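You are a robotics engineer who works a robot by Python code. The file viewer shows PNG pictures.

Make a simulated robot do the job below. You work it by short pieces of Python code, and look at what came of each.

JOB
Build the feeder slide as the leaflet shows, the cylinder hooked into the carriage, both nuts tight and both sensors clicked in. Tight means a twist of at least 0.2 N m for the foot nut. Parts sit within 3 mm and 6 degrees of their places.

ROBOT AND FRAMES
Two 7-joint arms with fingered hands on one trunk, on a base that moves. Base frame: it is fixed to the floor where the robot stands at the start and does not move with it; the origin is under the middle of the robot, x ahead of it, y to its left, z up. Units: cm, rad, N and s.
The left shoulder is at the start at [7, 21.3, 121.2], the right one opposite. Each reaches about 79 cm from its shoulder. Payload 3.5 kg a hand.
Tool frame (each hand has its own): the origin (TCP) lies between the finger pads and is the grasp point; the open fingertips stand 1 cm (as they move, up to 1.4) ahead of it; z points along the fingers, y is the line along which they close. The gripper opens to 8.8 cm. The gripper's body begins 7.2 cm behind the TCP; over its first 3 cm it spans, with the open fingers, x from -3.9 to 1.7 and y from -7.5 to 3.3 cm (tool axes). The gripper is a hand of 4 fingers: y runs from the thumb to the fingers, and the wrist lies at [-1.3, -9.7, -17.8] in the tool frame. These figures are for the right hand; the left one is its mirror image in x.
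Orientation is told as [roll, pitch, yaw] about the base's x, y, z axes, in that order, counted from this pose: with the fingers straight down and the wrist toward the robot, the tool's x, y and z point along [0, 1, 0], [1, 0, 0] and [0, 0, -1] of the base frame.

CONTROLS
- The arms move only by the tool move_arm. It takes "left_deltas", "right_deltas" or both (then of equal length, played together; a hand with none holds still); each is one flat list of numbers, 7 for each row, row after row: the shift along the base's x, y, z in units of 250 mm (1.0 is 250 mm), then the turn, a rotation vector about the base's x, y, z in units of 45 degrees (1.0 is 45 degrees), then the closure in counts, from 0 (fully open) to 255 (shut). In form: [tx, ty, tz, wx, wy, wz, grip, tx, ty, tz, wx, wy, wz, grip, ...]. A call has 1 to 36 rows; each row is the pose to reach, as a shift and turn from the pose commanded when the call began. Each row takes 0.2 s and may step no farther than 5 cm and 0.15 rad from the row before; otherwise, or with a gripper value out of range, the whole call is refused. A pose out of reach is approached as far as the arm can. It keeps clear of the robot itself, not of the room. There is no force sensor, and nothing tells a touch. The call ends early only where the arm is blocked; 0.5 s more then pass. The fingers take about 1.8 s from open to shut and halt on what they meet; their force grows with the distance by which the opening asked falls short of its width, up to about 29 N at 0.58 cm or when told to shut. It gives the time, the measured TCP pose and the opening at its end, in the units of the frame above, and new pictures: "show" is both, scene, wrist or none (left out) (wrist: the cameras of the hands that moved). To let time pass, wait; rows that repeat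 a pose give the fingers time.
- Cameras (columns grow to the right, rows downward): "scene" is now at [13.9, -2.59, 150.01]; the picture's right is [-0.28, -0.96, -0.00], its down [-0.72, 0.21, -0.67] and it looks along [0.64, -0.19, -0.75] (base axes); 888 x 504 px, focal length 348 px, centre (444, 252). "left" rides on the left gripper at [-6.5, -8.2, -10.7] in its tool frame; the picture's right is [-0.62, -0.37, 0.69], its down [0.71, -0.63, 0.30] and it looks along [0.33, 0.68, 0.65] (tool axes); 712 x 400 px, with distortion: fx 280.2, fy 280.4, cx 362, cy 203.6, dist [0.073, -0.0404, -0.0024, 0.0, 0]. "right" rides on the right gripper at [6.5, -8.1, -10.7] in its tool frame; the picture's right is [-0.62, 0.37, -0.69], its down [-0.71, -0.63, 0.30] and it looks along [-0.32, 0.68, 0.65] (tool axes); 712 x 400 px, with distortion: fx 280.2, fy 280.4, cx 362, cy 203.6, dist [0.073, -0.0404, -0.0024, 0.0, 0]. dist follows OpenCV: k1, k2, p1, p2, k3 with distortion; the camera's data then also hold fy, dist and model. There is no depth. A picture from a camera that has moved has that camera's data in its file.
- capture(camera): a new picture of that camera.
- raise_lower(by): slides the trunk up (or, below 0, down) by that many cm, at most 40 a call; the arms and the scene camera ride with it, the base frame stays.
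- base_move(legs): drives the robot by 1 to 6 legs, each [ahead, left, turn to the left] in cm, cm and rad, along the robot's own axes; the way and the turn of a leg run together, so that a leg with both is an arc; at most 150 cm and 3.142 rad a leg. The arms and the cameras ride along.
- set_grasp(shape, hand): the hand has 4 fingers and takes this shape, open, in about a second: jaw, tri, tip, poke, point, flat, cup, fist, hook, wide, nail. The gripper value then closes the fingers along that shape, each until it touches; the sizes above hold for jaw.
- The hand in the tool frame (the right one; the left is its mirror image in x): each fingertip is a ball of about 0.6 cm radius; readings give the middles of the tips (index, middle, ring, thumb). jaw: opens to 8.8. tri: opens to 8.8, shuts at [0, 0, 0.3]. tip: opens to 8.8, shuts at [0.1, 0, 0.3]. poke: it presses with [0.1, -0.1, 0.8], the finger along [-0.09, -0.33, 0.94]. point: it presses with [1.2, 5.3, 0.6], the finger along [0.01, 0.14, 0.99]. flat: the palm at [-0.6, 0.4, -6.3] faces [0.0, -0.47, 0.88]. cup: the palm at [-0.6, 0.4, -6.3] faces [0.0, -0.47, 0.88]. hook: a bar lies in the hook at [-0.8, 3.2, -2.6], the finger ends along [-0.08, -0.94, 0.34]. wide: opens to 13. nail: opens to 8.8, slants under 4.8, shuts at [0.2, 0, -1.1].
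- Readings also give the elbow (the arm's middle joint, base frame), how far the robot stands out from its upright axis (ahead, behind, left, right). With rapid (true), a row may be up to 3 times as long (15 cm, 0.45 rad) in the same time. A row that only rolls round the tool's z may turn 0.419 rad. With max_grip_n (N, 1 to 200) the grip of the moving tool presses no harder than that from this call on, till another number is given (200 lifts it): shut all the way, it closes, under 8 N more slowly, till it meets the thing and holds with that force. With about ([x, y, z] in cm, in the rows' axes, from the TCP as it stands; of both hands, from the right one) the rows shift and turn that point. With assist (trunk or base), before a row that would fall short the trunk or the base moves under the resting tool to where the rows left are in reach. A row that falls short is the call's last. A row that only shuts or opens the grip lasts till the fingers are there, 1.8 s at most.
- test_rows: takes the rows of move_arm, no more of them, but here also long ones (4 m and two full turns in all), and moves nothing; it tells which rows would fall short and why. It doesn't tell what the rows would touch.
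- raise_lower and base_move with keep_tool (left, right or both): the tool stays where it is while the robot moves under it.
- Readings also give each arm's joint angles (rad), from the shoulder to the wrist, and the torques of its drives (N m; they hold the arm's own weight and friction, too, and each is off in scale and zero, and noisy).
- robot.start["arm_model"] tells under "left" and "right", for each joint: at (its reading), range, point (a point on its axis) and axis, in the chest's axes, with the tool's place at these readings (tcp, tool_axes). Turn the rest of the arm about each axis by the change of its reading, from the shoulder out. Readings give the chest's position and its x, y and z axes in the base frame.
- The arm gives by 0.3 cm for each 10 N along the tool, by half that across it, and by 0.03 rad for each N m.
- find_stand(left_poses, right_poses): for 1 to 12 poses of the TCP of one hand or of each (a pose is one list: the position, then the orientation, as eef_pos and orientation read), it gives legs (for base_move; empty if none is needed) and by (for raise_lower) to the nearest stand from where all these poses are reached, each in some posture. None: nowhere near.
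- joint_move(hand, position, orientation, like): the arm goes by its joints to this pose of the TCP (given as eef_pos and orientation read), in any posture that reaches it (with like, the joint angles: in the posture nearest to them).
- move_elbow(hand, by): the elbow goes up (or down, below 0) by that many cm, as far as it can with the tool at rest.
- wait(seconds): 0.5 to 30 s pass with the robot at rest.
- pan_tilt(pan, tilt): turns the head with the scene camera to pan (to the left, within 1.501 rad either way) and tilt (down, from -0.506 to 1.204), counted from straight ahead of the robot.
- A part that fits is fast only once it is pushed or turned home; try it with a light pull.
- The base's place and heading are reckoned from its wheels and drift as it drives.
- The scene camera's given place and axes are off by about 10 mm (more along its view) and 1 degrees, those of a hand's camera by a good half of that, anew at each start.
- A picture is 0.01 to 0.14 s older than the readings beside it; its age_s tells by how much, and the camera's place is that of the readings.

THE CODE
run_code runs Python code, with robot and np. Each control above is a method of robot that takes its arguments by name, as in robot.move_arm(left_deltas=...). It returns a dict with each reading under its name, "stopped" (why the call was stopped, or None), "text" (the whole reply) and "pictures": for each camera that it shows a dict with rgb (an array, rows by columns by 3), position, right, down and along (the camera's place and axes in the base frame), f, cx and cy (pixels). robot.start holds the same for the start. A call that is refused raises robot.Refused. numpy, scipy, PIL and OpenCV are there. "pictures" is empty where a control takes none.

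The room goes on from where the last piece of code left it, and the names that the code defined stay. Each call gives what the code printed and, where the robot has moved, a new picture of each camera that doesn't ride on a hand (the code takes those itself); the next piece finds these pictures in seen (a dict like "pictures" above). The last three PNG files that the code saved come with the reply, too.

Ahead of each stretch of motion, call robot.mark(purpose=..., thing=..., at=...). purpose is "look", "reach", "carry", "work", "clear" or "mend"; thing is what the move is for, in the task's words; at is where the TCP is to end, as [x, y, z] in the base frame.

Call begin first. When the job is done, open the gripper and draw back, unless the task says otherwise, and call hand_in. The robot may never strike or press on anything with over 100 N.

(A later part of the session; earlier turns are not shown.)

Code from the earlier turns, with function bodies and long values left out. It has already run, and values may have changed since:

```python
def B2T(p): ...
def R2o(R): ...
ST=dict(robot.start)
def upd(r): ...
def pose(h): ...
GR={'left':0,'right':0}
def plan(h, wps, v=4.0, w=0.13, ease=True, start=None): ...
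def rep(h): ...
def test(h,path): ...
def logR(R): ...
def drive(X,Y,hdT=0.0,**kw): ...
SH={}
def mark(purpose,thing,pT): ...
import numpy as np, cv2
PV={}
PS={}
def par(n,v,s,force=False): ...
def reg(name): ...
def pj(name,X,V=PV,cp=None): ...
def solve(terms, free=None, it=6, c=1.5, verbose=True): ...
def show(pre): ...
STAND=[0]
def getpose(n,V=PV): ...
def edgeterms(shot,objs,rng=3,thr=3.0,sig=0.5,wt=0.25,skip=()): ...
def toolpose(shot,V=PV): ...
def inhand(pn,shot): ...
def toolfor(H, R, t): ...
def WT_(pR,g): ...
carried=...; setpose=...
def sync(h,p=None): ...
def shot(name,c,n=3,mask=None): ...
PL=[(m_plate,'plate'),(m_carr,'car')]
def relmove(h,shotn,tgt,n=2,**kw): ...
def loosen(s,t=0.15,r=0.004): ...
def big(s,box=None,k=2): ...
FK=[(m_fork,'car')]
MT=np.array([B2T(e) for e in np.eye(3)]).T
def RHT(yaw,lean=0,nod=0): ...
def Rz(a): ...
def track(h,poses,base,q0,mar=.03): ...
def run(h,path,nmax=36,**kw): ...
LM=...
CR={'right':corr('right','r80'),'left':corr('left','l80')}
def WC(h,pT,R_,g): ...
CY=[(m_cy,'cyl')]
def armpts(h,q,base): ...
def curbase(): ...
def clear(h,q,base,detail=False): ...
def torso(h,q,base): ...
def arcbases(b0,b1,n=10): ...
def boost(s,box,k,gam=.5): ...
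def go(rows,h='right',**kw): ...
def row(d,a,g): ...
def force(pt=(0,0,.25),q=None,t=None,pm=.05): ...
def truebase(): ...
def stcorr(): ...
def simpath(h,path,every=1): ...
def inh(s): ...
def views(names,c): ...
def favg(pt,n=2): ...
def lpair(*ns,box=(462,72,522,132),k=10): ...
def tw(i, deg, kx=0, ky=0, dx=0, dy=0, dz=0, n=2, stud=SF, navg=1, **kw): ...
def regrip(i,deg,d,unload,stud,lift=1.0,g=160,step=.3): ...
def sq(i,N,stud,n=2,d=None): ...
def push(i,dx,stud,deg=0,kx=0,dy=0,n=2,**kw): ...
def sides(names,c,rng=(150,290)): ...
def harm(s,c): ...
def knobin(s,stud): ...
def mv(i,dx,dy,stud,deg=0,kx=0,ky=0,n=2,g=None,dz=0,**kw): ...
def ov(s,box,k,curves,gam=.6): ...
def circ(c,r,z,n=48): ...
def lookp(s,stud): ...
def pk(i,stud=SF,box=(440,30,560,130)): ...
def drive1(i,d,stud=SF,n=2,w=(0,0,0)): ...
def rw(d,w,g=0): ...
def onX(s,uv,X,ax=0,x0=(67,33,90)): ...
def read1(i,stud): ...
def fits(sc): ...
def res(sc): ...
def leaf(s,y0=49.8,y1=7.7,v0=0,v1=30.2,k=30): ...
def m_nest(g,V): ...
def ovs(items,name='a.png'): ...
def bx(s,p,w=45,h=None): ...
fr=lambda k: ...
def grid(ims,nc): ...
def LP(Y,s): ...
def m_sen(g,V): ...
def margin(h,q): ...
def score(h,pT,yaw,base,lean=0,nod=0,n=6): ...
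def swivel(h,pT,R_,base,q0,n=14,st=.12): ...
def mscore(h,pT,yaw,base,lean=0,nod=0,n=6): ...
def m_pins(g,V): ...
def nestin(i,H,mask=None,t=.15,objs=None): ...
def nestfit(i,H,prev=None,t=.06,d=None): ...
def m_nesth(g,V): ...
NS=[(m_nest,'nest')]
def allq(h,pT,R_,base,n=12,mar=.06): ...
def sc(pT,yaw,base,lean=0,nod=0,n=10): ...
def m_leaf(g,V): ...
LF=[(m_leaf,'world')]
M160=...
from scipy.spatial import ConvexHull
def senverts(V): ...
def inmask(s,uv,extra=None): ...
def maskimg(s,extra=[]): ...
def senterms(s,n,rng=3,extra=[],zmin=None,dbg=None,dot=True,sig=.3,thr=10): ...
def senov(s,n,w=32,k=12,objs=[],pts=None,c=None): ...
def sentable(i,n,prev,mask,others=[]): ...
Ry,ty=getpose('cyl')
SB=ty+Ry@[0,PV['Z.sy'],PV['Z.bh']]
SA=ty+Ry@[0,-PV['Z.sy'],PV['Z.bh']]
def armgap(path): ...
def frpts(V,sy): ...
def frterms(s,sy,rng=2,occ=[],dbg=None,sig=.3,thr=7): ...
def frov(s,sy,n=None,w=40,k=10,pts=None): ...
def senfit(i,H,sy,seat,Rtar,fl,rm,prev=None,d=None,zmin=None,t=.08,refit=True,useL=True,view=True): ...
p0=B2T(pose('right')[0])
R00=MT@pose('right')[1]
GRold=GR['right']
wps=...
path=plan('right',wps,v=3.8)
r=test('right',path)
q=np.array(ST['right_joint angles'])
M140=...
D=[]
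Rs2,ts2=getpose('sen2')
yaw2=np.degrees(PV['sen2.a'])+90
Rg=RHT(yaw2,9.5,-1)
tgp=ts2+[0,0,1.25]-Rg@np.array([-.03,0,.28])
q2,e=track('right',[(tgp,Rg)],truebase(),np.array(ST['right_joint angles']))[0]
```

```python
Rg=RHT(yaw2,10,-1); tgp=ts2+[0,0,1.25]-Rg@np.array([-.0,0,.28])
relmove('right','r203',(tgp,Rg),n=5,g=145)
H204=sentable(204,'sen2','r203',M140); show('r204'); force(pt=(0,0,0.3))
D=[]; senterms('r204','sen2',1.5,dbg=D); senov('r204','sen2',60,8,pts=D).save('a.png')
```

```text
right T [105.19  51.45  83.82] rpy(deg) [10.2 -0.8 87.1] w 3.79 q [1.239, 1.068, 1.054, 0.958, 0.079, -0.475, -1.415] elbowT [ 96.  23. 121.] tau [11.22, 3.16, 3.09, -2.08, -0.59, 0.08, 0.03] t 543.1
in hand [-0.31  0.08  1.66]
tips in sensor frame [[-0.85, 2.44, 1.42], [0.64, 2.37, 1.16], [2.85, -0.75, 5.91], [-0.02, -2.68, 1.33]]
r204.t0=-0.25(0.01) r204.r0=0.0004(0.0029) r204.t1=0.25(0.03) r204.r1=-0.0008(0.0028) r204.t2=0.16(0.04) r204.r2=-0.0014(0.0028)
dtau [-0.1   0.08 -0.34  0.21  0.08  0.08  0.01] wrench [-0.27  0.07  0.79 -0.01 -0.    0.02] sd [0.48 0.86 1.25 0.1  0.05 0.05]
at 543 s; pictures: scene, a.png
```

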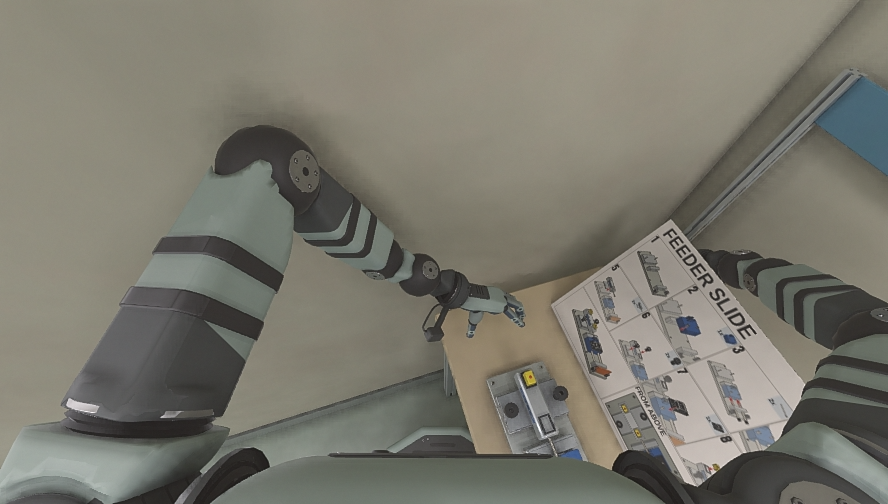

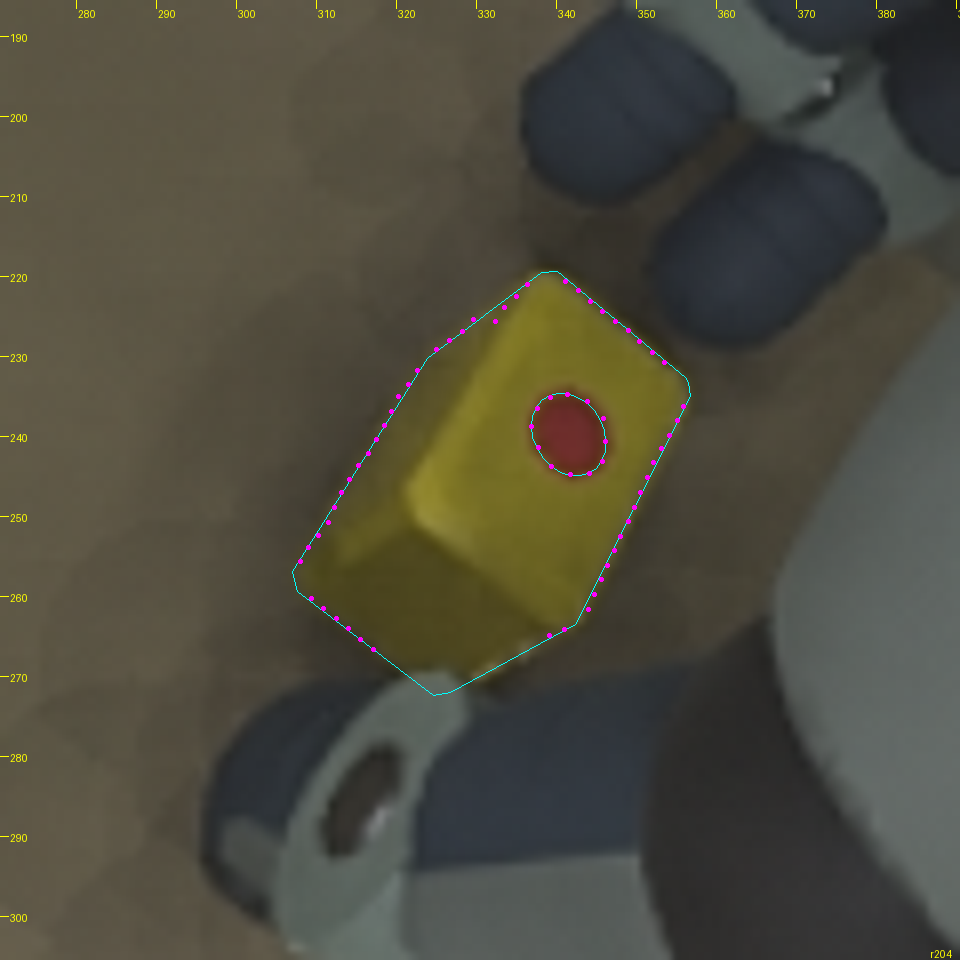

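```python
d=np.array([.03,.1,-.02])
go(row(d,0,165)+row(d,0,255)*4,max_grip_n=10); print(ST['right_fingertips'])
shot('r205','right',3,mask=[]); reg('r205'); carried('se205',(H204[0],H204[1]+[0,-.15,0]),'r205',(.15,.15,.1,.05,.05,.08))
senov('r205','se205',60,8).save('a.png')
```

```text
right T [105.19  51.51  83.81] rpy(deg) [10.1 -0.8 87. ] w 1.6 q [1.237, 1.063, 1.054, 0.948, 0.079, -0.478, -1.414] elbowT [ 96.  23. 120.] tau [11.01, 2.71, 3.01, -2.47, -0.66, -0.01, 0.06] t 545.3
[[0.7, 0.98, 0.37], [-0.73, 1.26, 0.27], [-2.09, -0.62, -5.19], [0.08, -1.56, 0.18]]
at 545 s; pictures: scene, a.png
```

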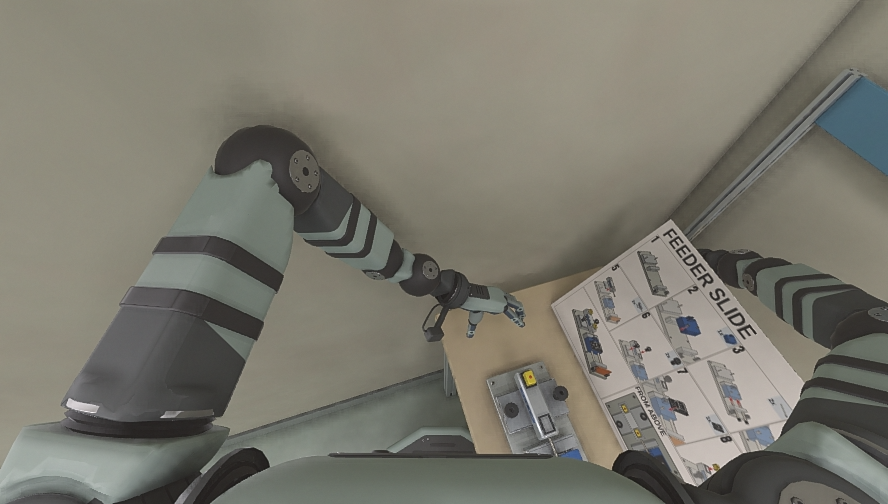

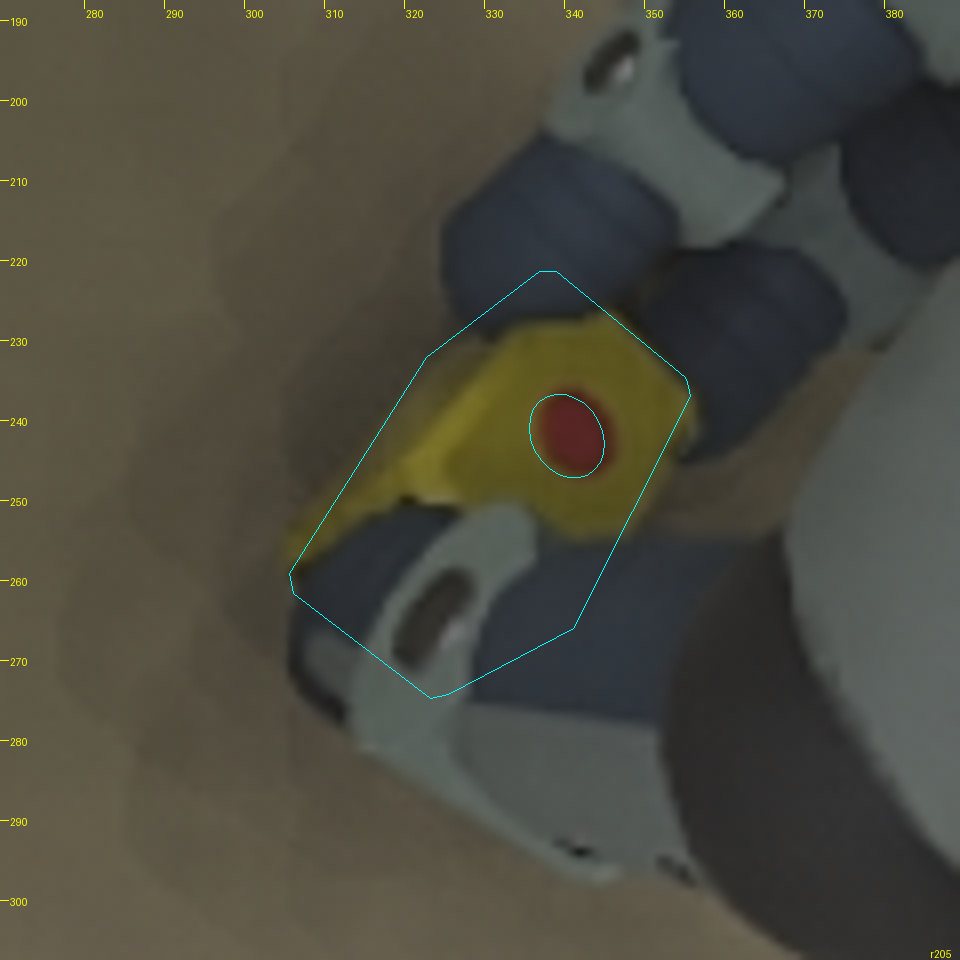

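```python
SM2=[[(304,272),(305,259),(313,252),(321,249),(334,249),(338,253),(370,252),(370,235),(712,100),(712,400),(400,305),(345,299),(314,283)],[(323,218),(340,190),(400,140),(712,100),(440,220),(376,230),(358,215),(346,226),(343,229),(330,231)]]
SH['r205']['mask']=SM2
R0_,t0_=getpose('se205'); setpose('se205',Rz(-.17)@R0_,t0_,(.15,.15,.05,.03,.03,.15))
for rg in (4,3,2,1.5): solve(senterms('r205','se205',rg),free=lambda k:k.startswith('se205.'),it=2,verbose=False)
H205=inhand('se205','r205'); print(H205[1].round(2),np.degrees(logR(H205[0]@H204[0].T)).round(1)); show('se205')
Rt,ot=toolpose('r205'); Rn,tn=getpose('se205'); print([(Rn.T@(ot+Rt@np.array(t)-tn)).round(2).tolist() for t in SH['r205']['tips']])
D=[]; senterms('r205','se205',1.5,dbg=D); grid([senov('r205','se205',40,11,pts=D),boost('r205',(295,205,375,285),11,.55)],2).save('a.png')
```

```text
[-0.41 -0.07  1.66] [-0.6 -2.3 15.4]
se205.x=105.69(0.02) se205.y=49.94(0.04) se205.z=81.90(0.05) se205.rx=-0.0321(0.0142) se205.ry=-0.0409(0.0104) se205.a=-0.3283(0.0183)
[[-1.04, 0.72, 1.55], [0.26, 1.37, 1.37], [3.19, -0.09, 6.32], [0.23, -1.57, 1.46]]
at 545 s; pictures: a.png
```

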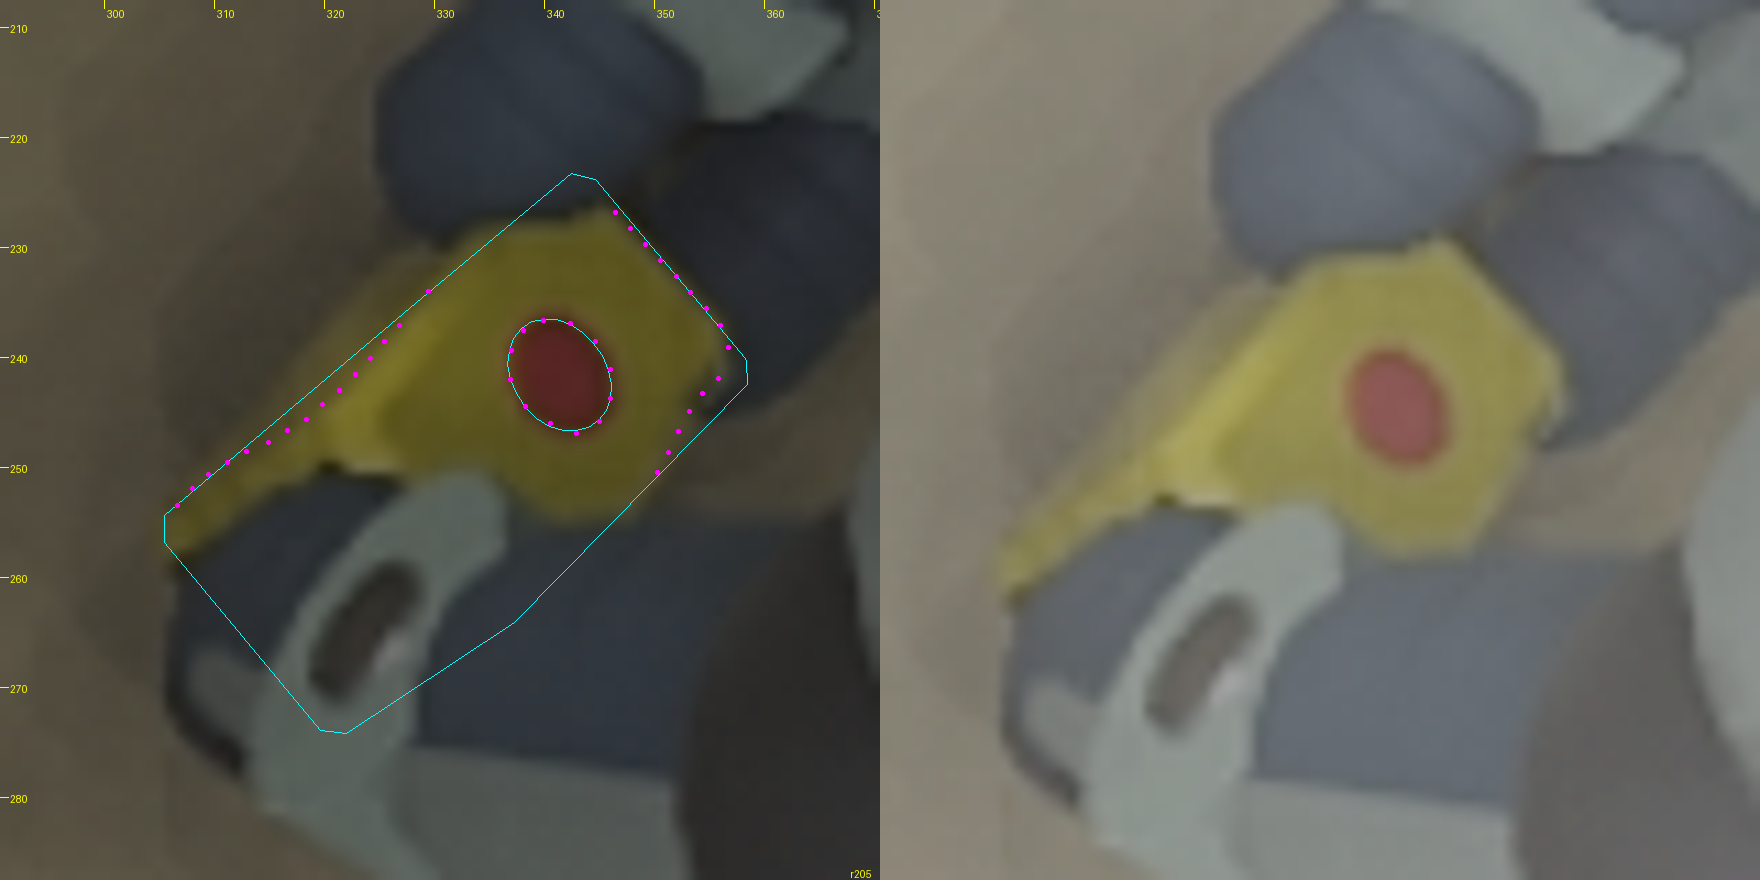

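```python
def hullterm(s,n,pts,sig=.4):
    pts=np.array(pts,float)
    def fn(V):
        R_,t_=getpose(n,V); uv=pj(s,senverts(V)@R_.T+t_,V); eq=ConvexHull(uv).equations; return (pts@eq[:,:2].T+eq[:,2]).max(1)/sig
    fn.w=1.; return [fn]
carried('se205',(H204[0],H204[1]+[0,-.15,0]),'r205'); R0_,t0_=getpose('se205'); setpose('se205',Rz(-.13)@R0_,t0_,(.2,.2,.04,.02,.02,.15))
pts=[(306.3,253.5),(310,249),(314.5,243.5),(319,238.3),(323.5,233.5),(356,241),(353,246),(350.3,251),(347,227.3),(351,231.6),(355,236)]
for rg in (2,1.5): solve(hullterm('r205','se205',pts)+senterms('r205','se205',rg)[1:],free=lambda k:k.startswith('se205.'),it=3,verbose=True)
H205=inhand('se205','r205'); print(H205[1].round(2),np.degrees(logR(H205[0]@H204[0].T)).round(1)); show('se205')
Rt,ot=toolpose('r205'); Rn,tn=getpose('se205'); print([(Rn.T@(ot+Rt@np.array(t)-tn)).round(2).tolist() for t in SH['r205']['tips']])
senov('r205','se205',40,11,pts=pts).save('a.png')
```

```text
n 23 median|r| 0.69 rms 0.86
n 23 median|r| 0.55 rms 0.8
[-0.27 -0.06  1.66] [-0.1  2.4  7.6]
se205.x=105.55(0.02) se205.y=49.96(0.04) se205.z=81.92(0.04) se205.rx=-0.0247(0.0138) se205.ry=0.0424(0.0088) se205.a=-0.1917(0.0137)
[[-0.91, 0.88, 1.44], [0.48, 1.34, 1.36], [2.78, -0.44, 6.53], [0.04, -1.56, 1.46]]
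at 545 s; pictures: a.png
```

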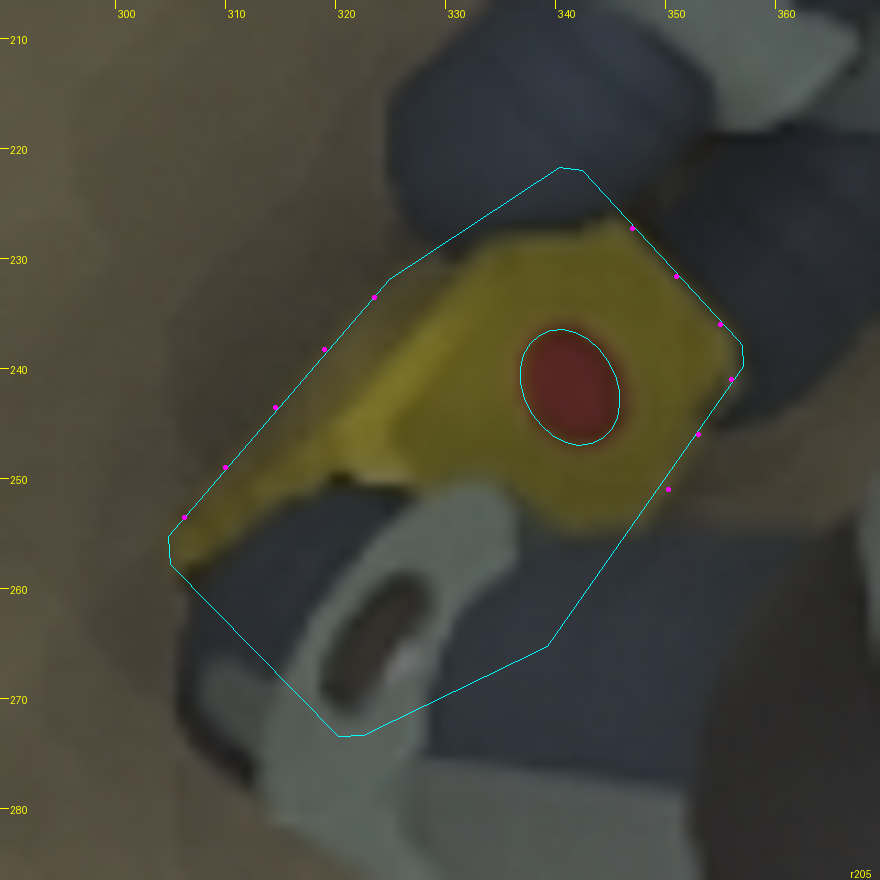

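```python
mark('carry','sensor',toolpose('r205')[1]+[0,0,.5])
go(row([0,0,.5],0,255)); print(ST['right_fingertips']); shot('r206','right',3,mask=SM2)
upd(robot.wait(seconds=3)); print(ST['right_fingertips'],ST['time']); shot('r207','right',3,mask=SM2)
grid([boost(s,(295,205,375,285),8,.55) for s in ('r205','r206','r207')],3).save('a.png')
```

```text
right T [105.2   51.57  84.4 ] rpy(deg) [10.1 -0.9 87.1] w 1.43 q [1.26, 1.077, 1.047, 0.972, 0.091, -0.471, -1.419] elbowT [ 96.  23. 121.] tau [10.46, 2.37, 3.21, -2.85, -0.75, -0.1, 0.11] t 546.0
[[0.65, 0.82, 0.15], [-0.79, 1.43, 0.46], [-2.11, -0.49, -5.51], [0.04, -1.52, 0.23]]
[[0.69, 0.69, 0.22], [-0.7, 1.39, 0.4], [-2.15, -0.39, -5.49], [0.04, -1.52, 0.23]] 549.0
at 549 s; pictures: scene, a.png
```

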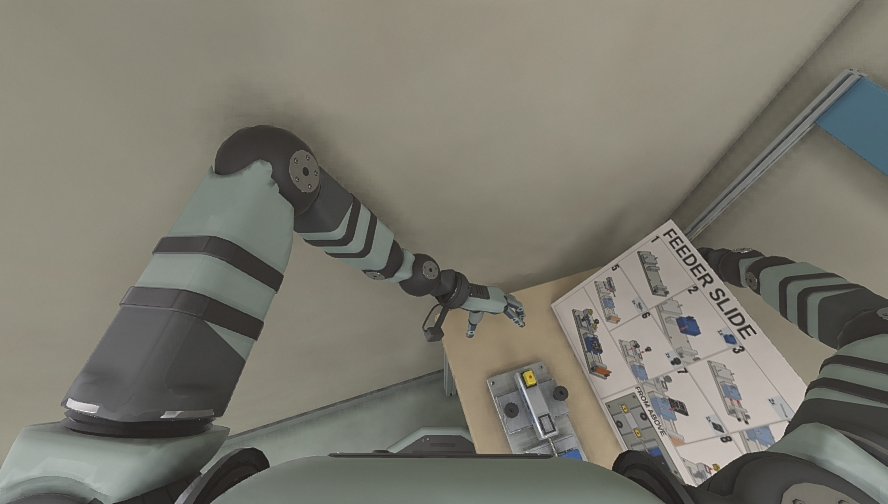

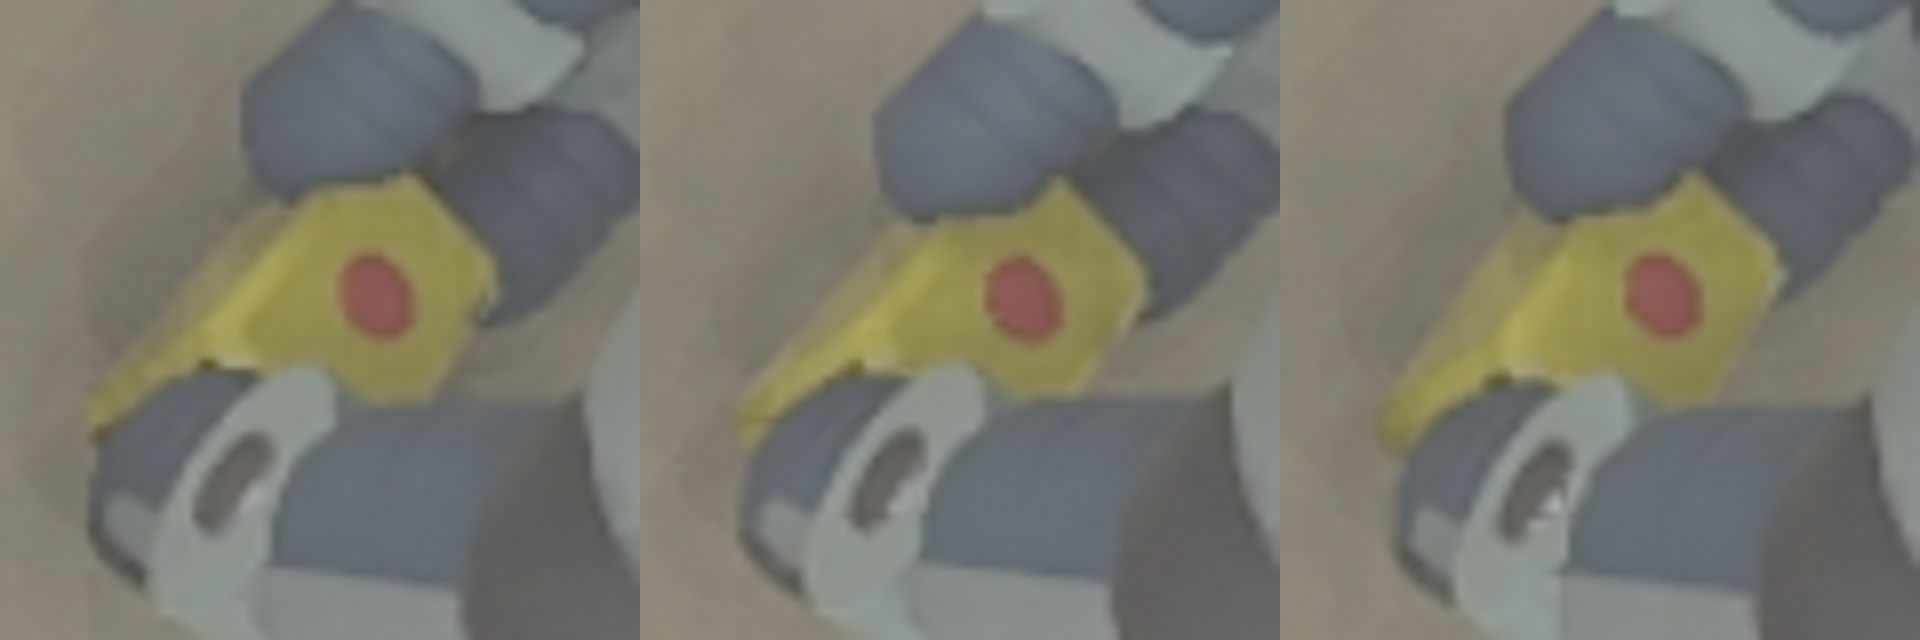

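```python
upd(robot.wait(seconds=4)); print(ST['right_fingertips'],ST['time']); shot('r208','right',3,mask=SM2)
a=SH['r207']['rgb'][205:285,295:375].astype(np.float32); b=SH['r208']['rgb'][205:285,295:375].astype(np.float32)
ga,gb=[np.clip(x.mean(2)*2,0,255).astype(np.uint8) for x in (a,b)]
P_=np.array([[46,37],[61,33],[52,22],[30,42],[13,52],[30,60],[42,12],[68,20]],np.float32).reshape(-1,1,2)
Q_,ok,er=cv2.calcOpticalFlowPyrLK(ga,gb,P_,None,winSize=(11,11),maxLevel=0); print((Q_-P_).reshape(-1,2).round(2).tolist())
grid([boost(s,(295,205,375,285),11,.55) for s in ('r207','r208')],2).save('a.png')
```

```text
[[0.69, 0.8, 0.3], [-0.68, 1.34, 0.33], [-2.15, -0.39, -5.49], [0.04, -1.52, 0.23]] 553.0
[[-0.2800000011920929, 0.14000000059604645], [0.14000000059604645, 0.5400000214576721], [0.5899999737739563, 0.7200000286102295], [-0.44999998807907104, -0.5], [-0.6399999856948853, 0.49000000953674316], [-0.6499999761581421, -0.8299999833106995], [1.4500000476837158, 0.7099999785423279], [0.20999999344348907, 0.8799999952316284]]
at 553 s; pictures: scene, a.png
```

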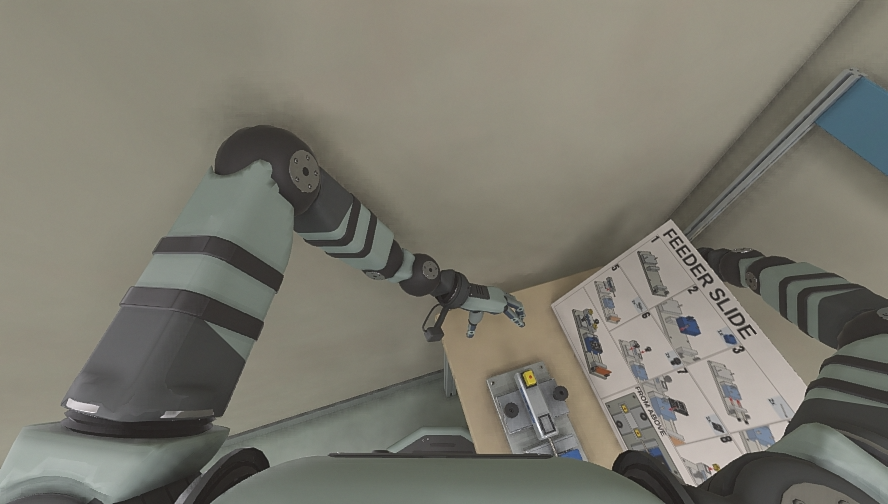

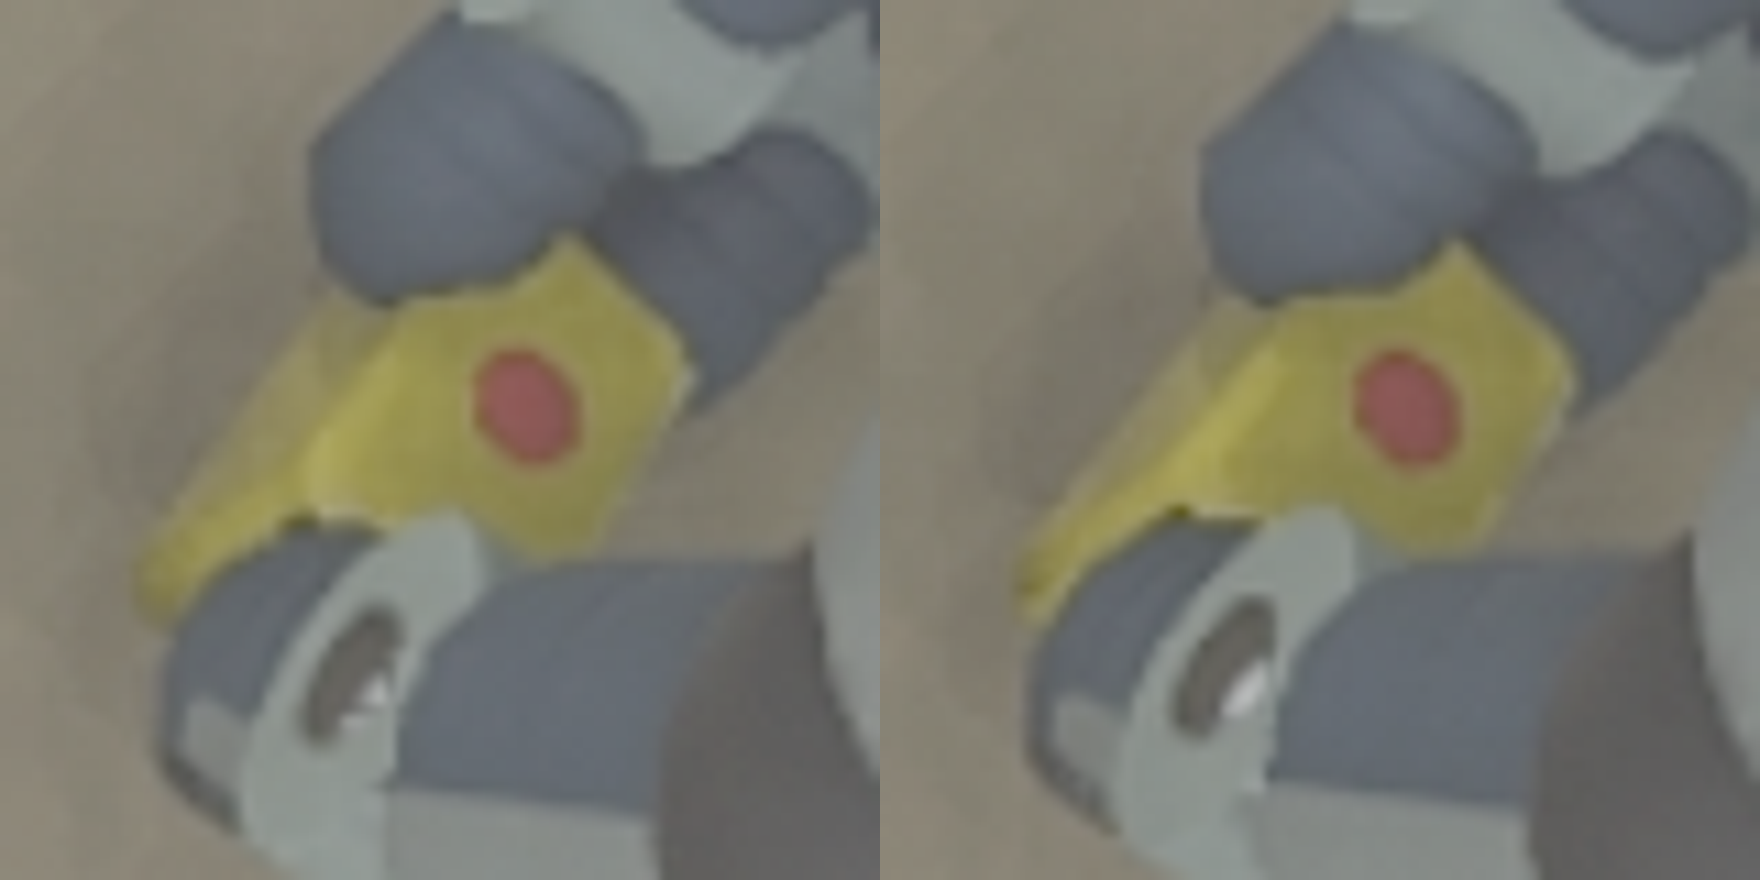

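```python
SM2=[[(304,272),(307,260),(313,254),(321,250),(337,249),(341,254),(370,252),(370,235),(712,100),(712,400),(400,305),(345,299),(314,283)],[(323,218),(340,190),(400,140),(712,100),(440,220),(376,228),(358,215),(347,224),(343,232),(329,233)]]
SH['r208']['mask']=SM2; reg('r208'); carried('se208',H205,'r208',(.15,.15,.05,.06,.06,.1))
pts=[(307.5,255.5),(310.5,251),(314.5,245.3),(319,239.5),(323.5,234.2),(356.8,241),(353.5,247),(350.3,252.5),(348.5,227.5),(352,231.6),(355.5,235.5)]
for rg in (2,1.5): solve(hullterm('r208','se208',pts)+senterms('r208','se208',rg)[1:],free=lambda k:k.startswith('se208.'),it=3,verbose=False)
H208=inhand('se208','r208'); print(H208[1].round(2),np.degrees(logR(H208[0]@H204[0].T)).round(1))
Rt,ot=toolpose('r208'); Rn,tn=getpose('se208'); print([(Rn.T@(ot+Rt@np.array(t)-tn)).round(2).tolist() for t in SH['r208']['tips']])
senov('r208','se208',40,11,pts=pts).save('a.png')
ph,Rh=toolfor(H208,Ry,SA+[0,0,1.5]); print(ph,np.degrees(R2o(Rh)))
for b in ((44,5,.8),(43,4,.8),(44,6,.7),(43,3,.9),(42,2,.9),(44,7,.6)):
    b=b+(6.2,); print(b,[(round(margin('right',q),2),round(torso('right',q,b),1)) for q in allq('right',ph,Rh,b,6)][:4])
```

```text
[-0.32 -0.05  1.64] [1.  2.6 5.5]
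[[-0.89, 0.71, 1.49], [0.41, 1.37, 1.31], [2.77, -0.43, 6.81], [-0.05, -1.54, 1.37]]
[67.81140554 27.58516232 92.67699511] [ 7.36554025 -2.725093   94.80057691]
(44, 5, 0.8, 6.2) [(0.23, np.float64(7.1)), (0.23, np.float64(7.1)), (0.24, np.float64(7.1)), (0.23, np.float64(7.1))]
(43, 4, 0.8, 6.2) [(0.27, np.float64(8.5)), (0.27, np.float64(8.5)), (0.28, np.float64(8.5)), (0.27, np.float64(8.5))]
(44, 6, 0.7, 6.2) [(0.27, np.float64(6.7)), (0.27, np.float64(6.7)), (0.28, np.float64(6.7)), (0.27, np.float64(6.7))]
(43, 3, 0.9, 6.2) [(0.23, np.float64(8.7)), (0.23, np.float64(8.7)), (0.23, np.float64(8.7)), (0.23, np.float64(8.7))]
(42, 2, 0.9, 6.2) [(0.27, np.float64(10.1)), (0.27, np.float64(10.1)), (0.28, np.float64(10.1)), (0.27, np.float64(10.1))]
(44, 7, 0.6, 6.2) [(0.31, np.float64(6.4)), (0.27, np.float64(6.4)), (0.32, np.float64(6.4)), (0.27, np.float64(6.4))]
at 553 s; pictures: a.png
```

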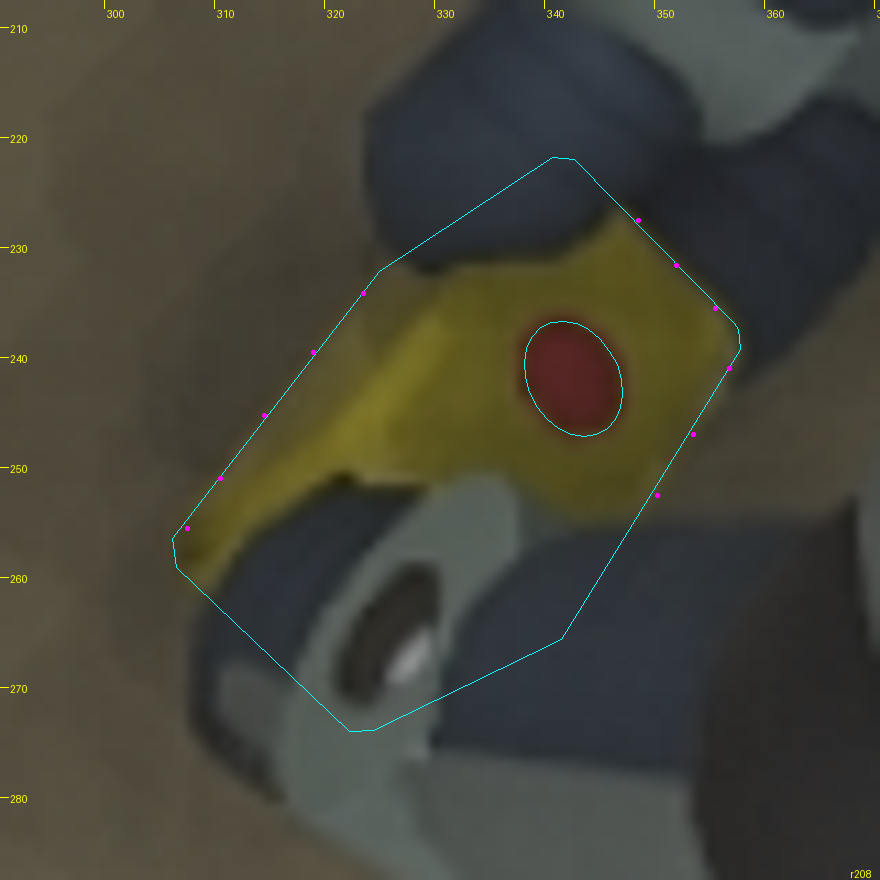

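```python
CR['right']=stcorr(); p0=B2T(pose('right')[0]); R00=MT@pose('right')[1]
wps=[WT_((p0+[0.1,0,2.5],R00),255),WC('right',[105.9,50.3,95],RHT(88,10.5,-1),255),WC('right',[105.3,50.2,105],RHT(89,9,-1),255),WC('right',[101.3,48.5,112.3],RHT(94,7,-2),255),WC('right',[94,46,113.3],RHT(99,7,-2),255),WC('right',[85.5,43.5,112.5],RHT(104,7,-2),255)]
path=plan('right',wps,v=3.3); print(len(path)); qr=simpath('right',path,2); r=test('right',path)
bC=(43.3,4.6,.8,6.4); pl_,Rl_=pose('left'); q=np.array(ST['left_joint angles'])
for b in arcbases(curbase(),bC,4):
    q,e=track('left',[(B2T(pl_),MT@Rl_)]*2,b,q)[1]
    print(np.round(b,2),round(np.hypot(b[0]-59,b[1]+27),1),round(e,2),armpts('left',q,b)[0][3].round(0),'| R',armpts('right',qr,b)[1].round(1),armpts('right',qr,b)[0][3].round(0),np.round(clear('right',qr,b),1))
assert 'every row is in reach' in r['text']
mark('carry','sensor',[85.5,43.5,112.5]); run('right',path); print(ST['right_fingertips']); shot('r209','right',3,mask=SM2)
grid([boost(s,(295,205,375,285),11,.55) for s in ('r208','r209')],2).save('a.png')
```

```text
16
0 [105.3  51.6  86.1] [ 1.31  1.07  1.04  0.97  0.13 -0.48 -1.42] 0.0 [ 96.  23. 122.] {'panel': (3.4, 1), 'wedge': (2.3, 6), 'wall': (3.2, 2)} 42.6
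2 [105.5  51.7  92.4] [ 1.55  1.17  0.99  1.11  0.32 -0.48 -1.49] 0.0 [ 97.  21. 126.] {'panel': (3.2, 6), 'wedge': (4.2, 6), 'wall': (2.7, 2)} 42.9
4 [105.4  51.8  98.7] [ 1.78  1.23  0.96  1.21  0.54 -0.47 -1.55] 0.0 [ 97.  20. 128.] {'panel': (2.8, 6), 'wedge': (7.1, 6), 'wall': (2.7, 2)} 42.9
6 [104.9  51.7 104.9] [ 1.99  1.26  0.96  1.27  0.76 -0.44 -1.6 ] 0.0 [ 97.  18. 131.] {'panel': (7.4, 6), 'wedge': (11.2, 7), 'wall': (3.4, 2)} 42.3
8 [102.5  50.6 111.2] [ 2.21  1.31  0.99  1.4   0.98 -0.4  -1.64] 0.0 [ 97.  16. 132.] {'panel': (6.5, 7), 'wedge': (11.4, 7), 'wall': (5.6, 2)} 39.7
10 [ 97.7  48.8 113.2] [ 2.31  1.4   1.04  1.64  1.09 -0.33 -1.58] 0.0 [ 97.  14. 131.] {'panel': (5.1, 7), 'wedge': (9.9, 7), 'wall': (10.0, 2)} 34.9
12 [ 91.5  46.6 113.5] [ 2.36  1.49  1.08  1.92  1.14 -0.27 -1.46] 0.0 [ 97.  11. 130.] {'panel': (5.8, 7), 'wedge': (9.3, 7), 'wall': (14.6, 0)} 28.8
14 [ 86.3  45.  112.9] [ 2.37  1.53  1.1   2.14  1.13 -0.22 -1.33] 0.0 [ 97.  11. 129.] {'panel': (9.1, 7), 'wedge': (10.8, 7), 'wall': (14.7, 0)} 23.9
15 [ 85.2  44.7 112.7] [ 2.37  1.54  1.1   2.18  1.13 -0.21 -1.31] 0.02 [ 97.  10. 129.] {'panel': (10.0, 7), 'wedge': (11.2, 7), 'wall': (14.7, 0)} 22.9
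every row is in reach
right fingertips at the last pose, as now bent (base frame): [[94.7, 14.3, 112.5], [96.1, 14.8, 112.3], [98.0, 12.6, 117.8], [95.2, 12.0, 112.4]]
[45.23 14.54  1.29  6.4 ] 43.8 0.0 [ 39.  54. 131.] | R [ 85.3  45.2 112.6] [ 97.  10. 129.] [10.3 14.4]
[45.21 11.98  1.17  6.4 ] 41.4 0.0 [ 40.  54. 131.] | R [ 88.7  37.5 112.6] [ 96.   2. 129.] [ 7.1 15.3]
[44.88  9.45  1.05  6.4 ] 39.1 0.01 [ 41.  53. 131.] | R [ 91.2  29.4 112.6] [ 94.  -7. 129.] [ 5.2 17.3]
[44.24  6.98  0.92  6.4 ] 37.0 0.01 [ 42.  53. 131.] | R [ 92.6  21.1 112.6] [ 91. -15. 129.] [ 4.5 17.7]
[43.3  4.6  0.8  6.4] 35.3 0.01 [ 43.  52. 131.] | R [ 93.1  12.7 112.6] [ 87. -23. 129.] [ 4.4 18.5]
right T [ 85.25  44.8  112.72] rpy(deg) [  6.7  -1.8 104.7] w 1.48 q [2.3, 1.562, 1.211, 2.218, 1.164, -0.209, -1.29] elbowT [ 97.  10. 128.] tau [6.17, -5.39, 4.52, -1.02, -0.67, -0.01, 0.07] t 556.6
[[0.69, 0.8, 0.3], [-0.68, 1.34, 0.33], [-2.15, -0.39, -5.49], [0.04, -1.52, 0.23]]
at 557 s; pictures: scene, a.png
```

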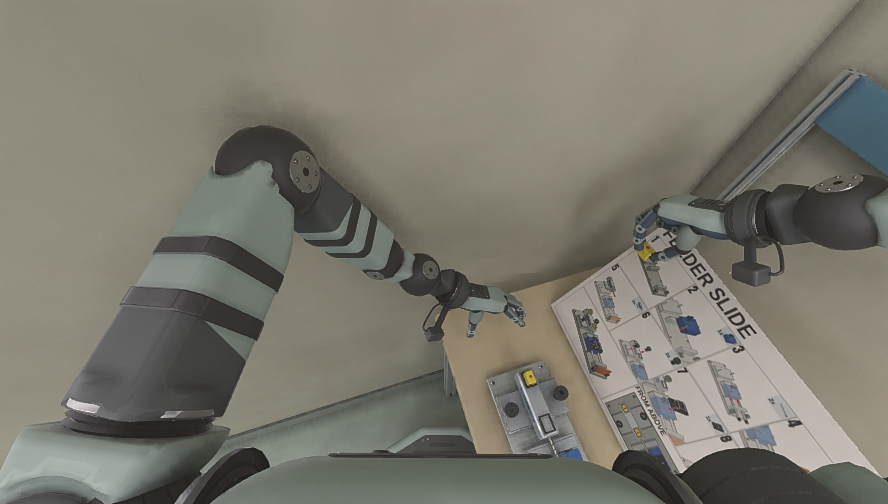

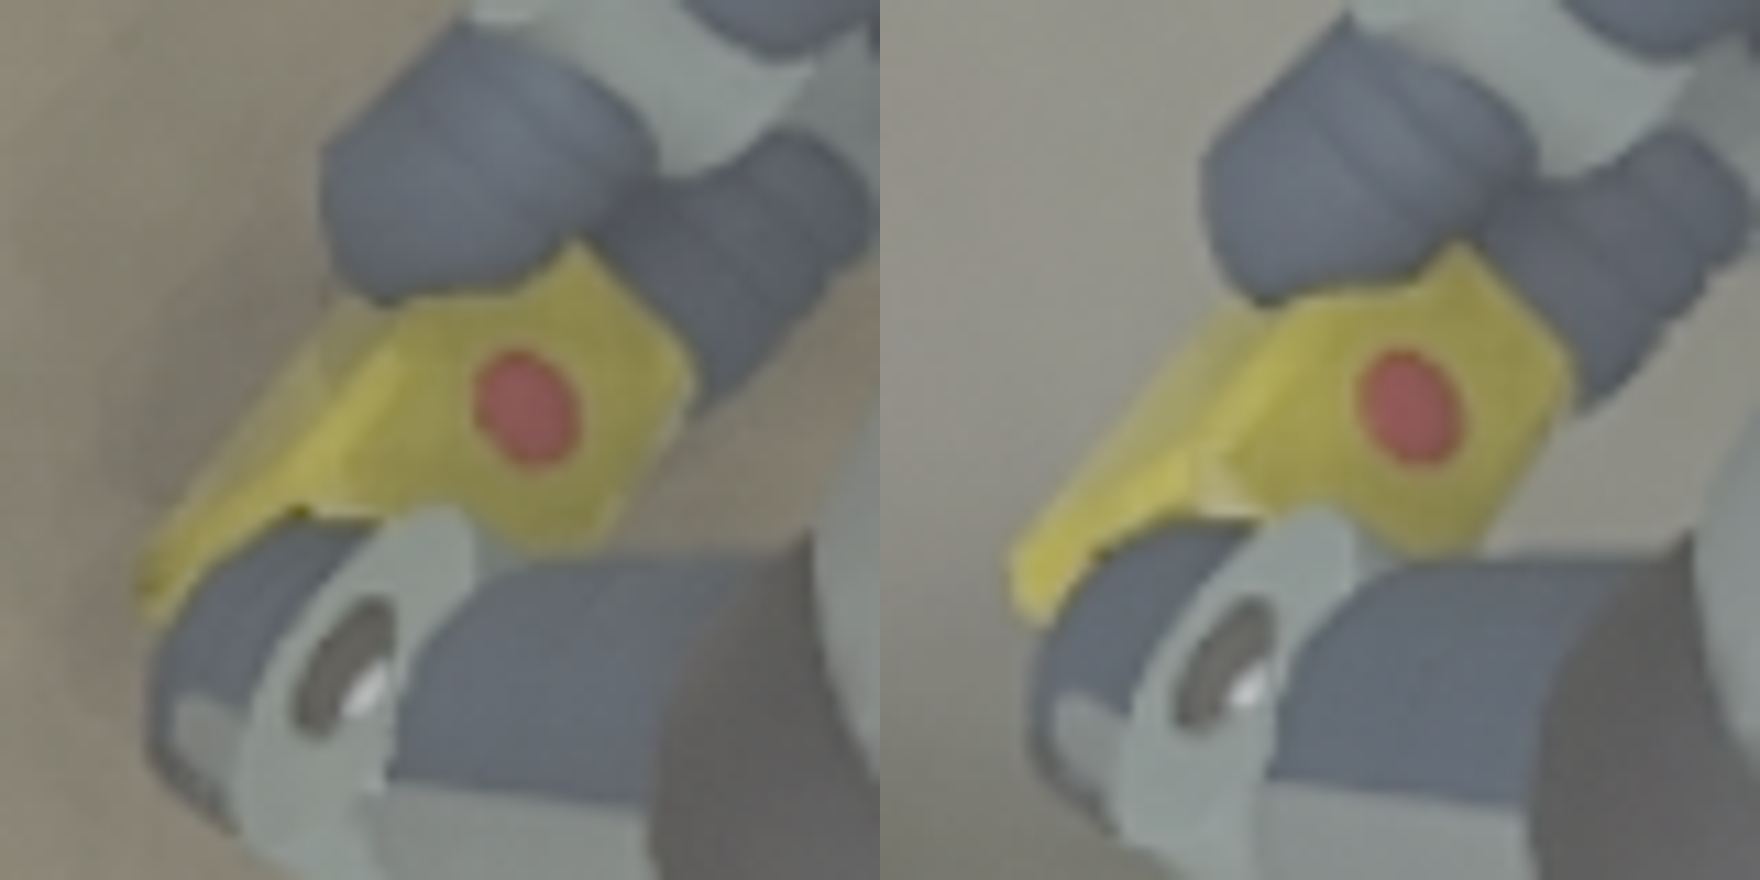

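```python
mark('carry','sensor',[93,12.7,112.6])
r=drive(43.4,4.8,.8,keep_tool='left'); sync('right'); sync('left'); rep('right'); rep('left'); print(ST['chest position'],ST['right_fingertips'])
STAND[0]=6
for a,s_ in (('x',.6),('y',.6),('z',.1),('a',.015)): par('st6.'+a,(PV['st5.'+a]+PV['st4.'+a])/2,s_,True)
shot('r210','right',3,mask=SM2); shot('l210','left',3,mask=LM); shot('s210','scene',3)
for s in ('r210','l210','s210'): reg(s)
Rb,tb_=getpose('se201'); setpose('senB',Rb,tb_,(.05,.05,.05,.02,.02,.02)); SBm=[(m_sen,'senB')]
loosen('l210',.1,.004); loosen('s210',.05,.002); O_=PL+CY+FK+NS+SBm
for rg in (6,5,4,3,2,1.5):
    T_=edgeterms('l210',O_,rg)+edgeterms('s210',O_,min(rg,2.5))
    solve(T_,free=lambda k:k.startswith(('st6.','l210.','s210.')),it=2,verbose=False)
show('st6'); show('l210'); show('s210')
ovs([('s210',O_+LF,(370,230,600,460),4),('l210',O_,(420,0,712,330),3)]); boost('r210',(295,205,375,285),8,.55).save('b.png')
```

```text
leg [-9.44158495 -3.33019304] -0.49099999999999994
None [43.53483237  5.08772745  0.        ] [42.71, -9.85, 0.454] [50.8, 26.5, 39.2, 57.3]
right T [ 92.98  12.3  112.75] rpy(deg) [ 6.6 -1.8 76.2] w 1.48 q [2.3, 1.564, 1.211, 2.215, 1.164, -0.211, -1.295] elbowT [ 87. -24. 129.] tau [6.17, -5.26, 4.53, -0.79, -0.64, 0.08, 0.07] t 561.2
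left T [65.33 45.95 91.15] rpy(deg) [-16.5 -12.1  -5.7] w 8.8 q [1.847, 0.412, 0.002, 1.77, -0.791, -0.047, -1.18] elbowT [ 44.  52. 132.] tau [12.77, -1.36, 1.74, -1.09, -1.13, 0.14, -0.01] t 561.2
[43.07, -10.01, 127.32] [[0.69, 0.8, 0.3], [-0.68, 1.34, 0.33], [-2.15, -0.39, -5.49], [0.04, -1.52, 0.23]]
st6.x=-0.26(0.09) st6.y=-0.52(0.08) st6.z=-0.18(0.06) st6.a=-0.0144(0.0021)
l210.t0=0.05(0.08) l210.r0=-0.0022(0.0014) l210.t1=-0.03(0.08) l210.r1=-0.0007(0.0025) l210.t2=-0.01(0.06) l210.r2=0.0019(0.0023)
s210.t0=-0.01(0.05) s210.r0=0.0007(0.0012) s210.t1=0.01(0.05) s210.r1=0.0010(0.0013) s210.t2=-0.00(0.05) s210.r2=0.0003(0.0017)
at 561 s; pictures: scene, a.png, b.png
```

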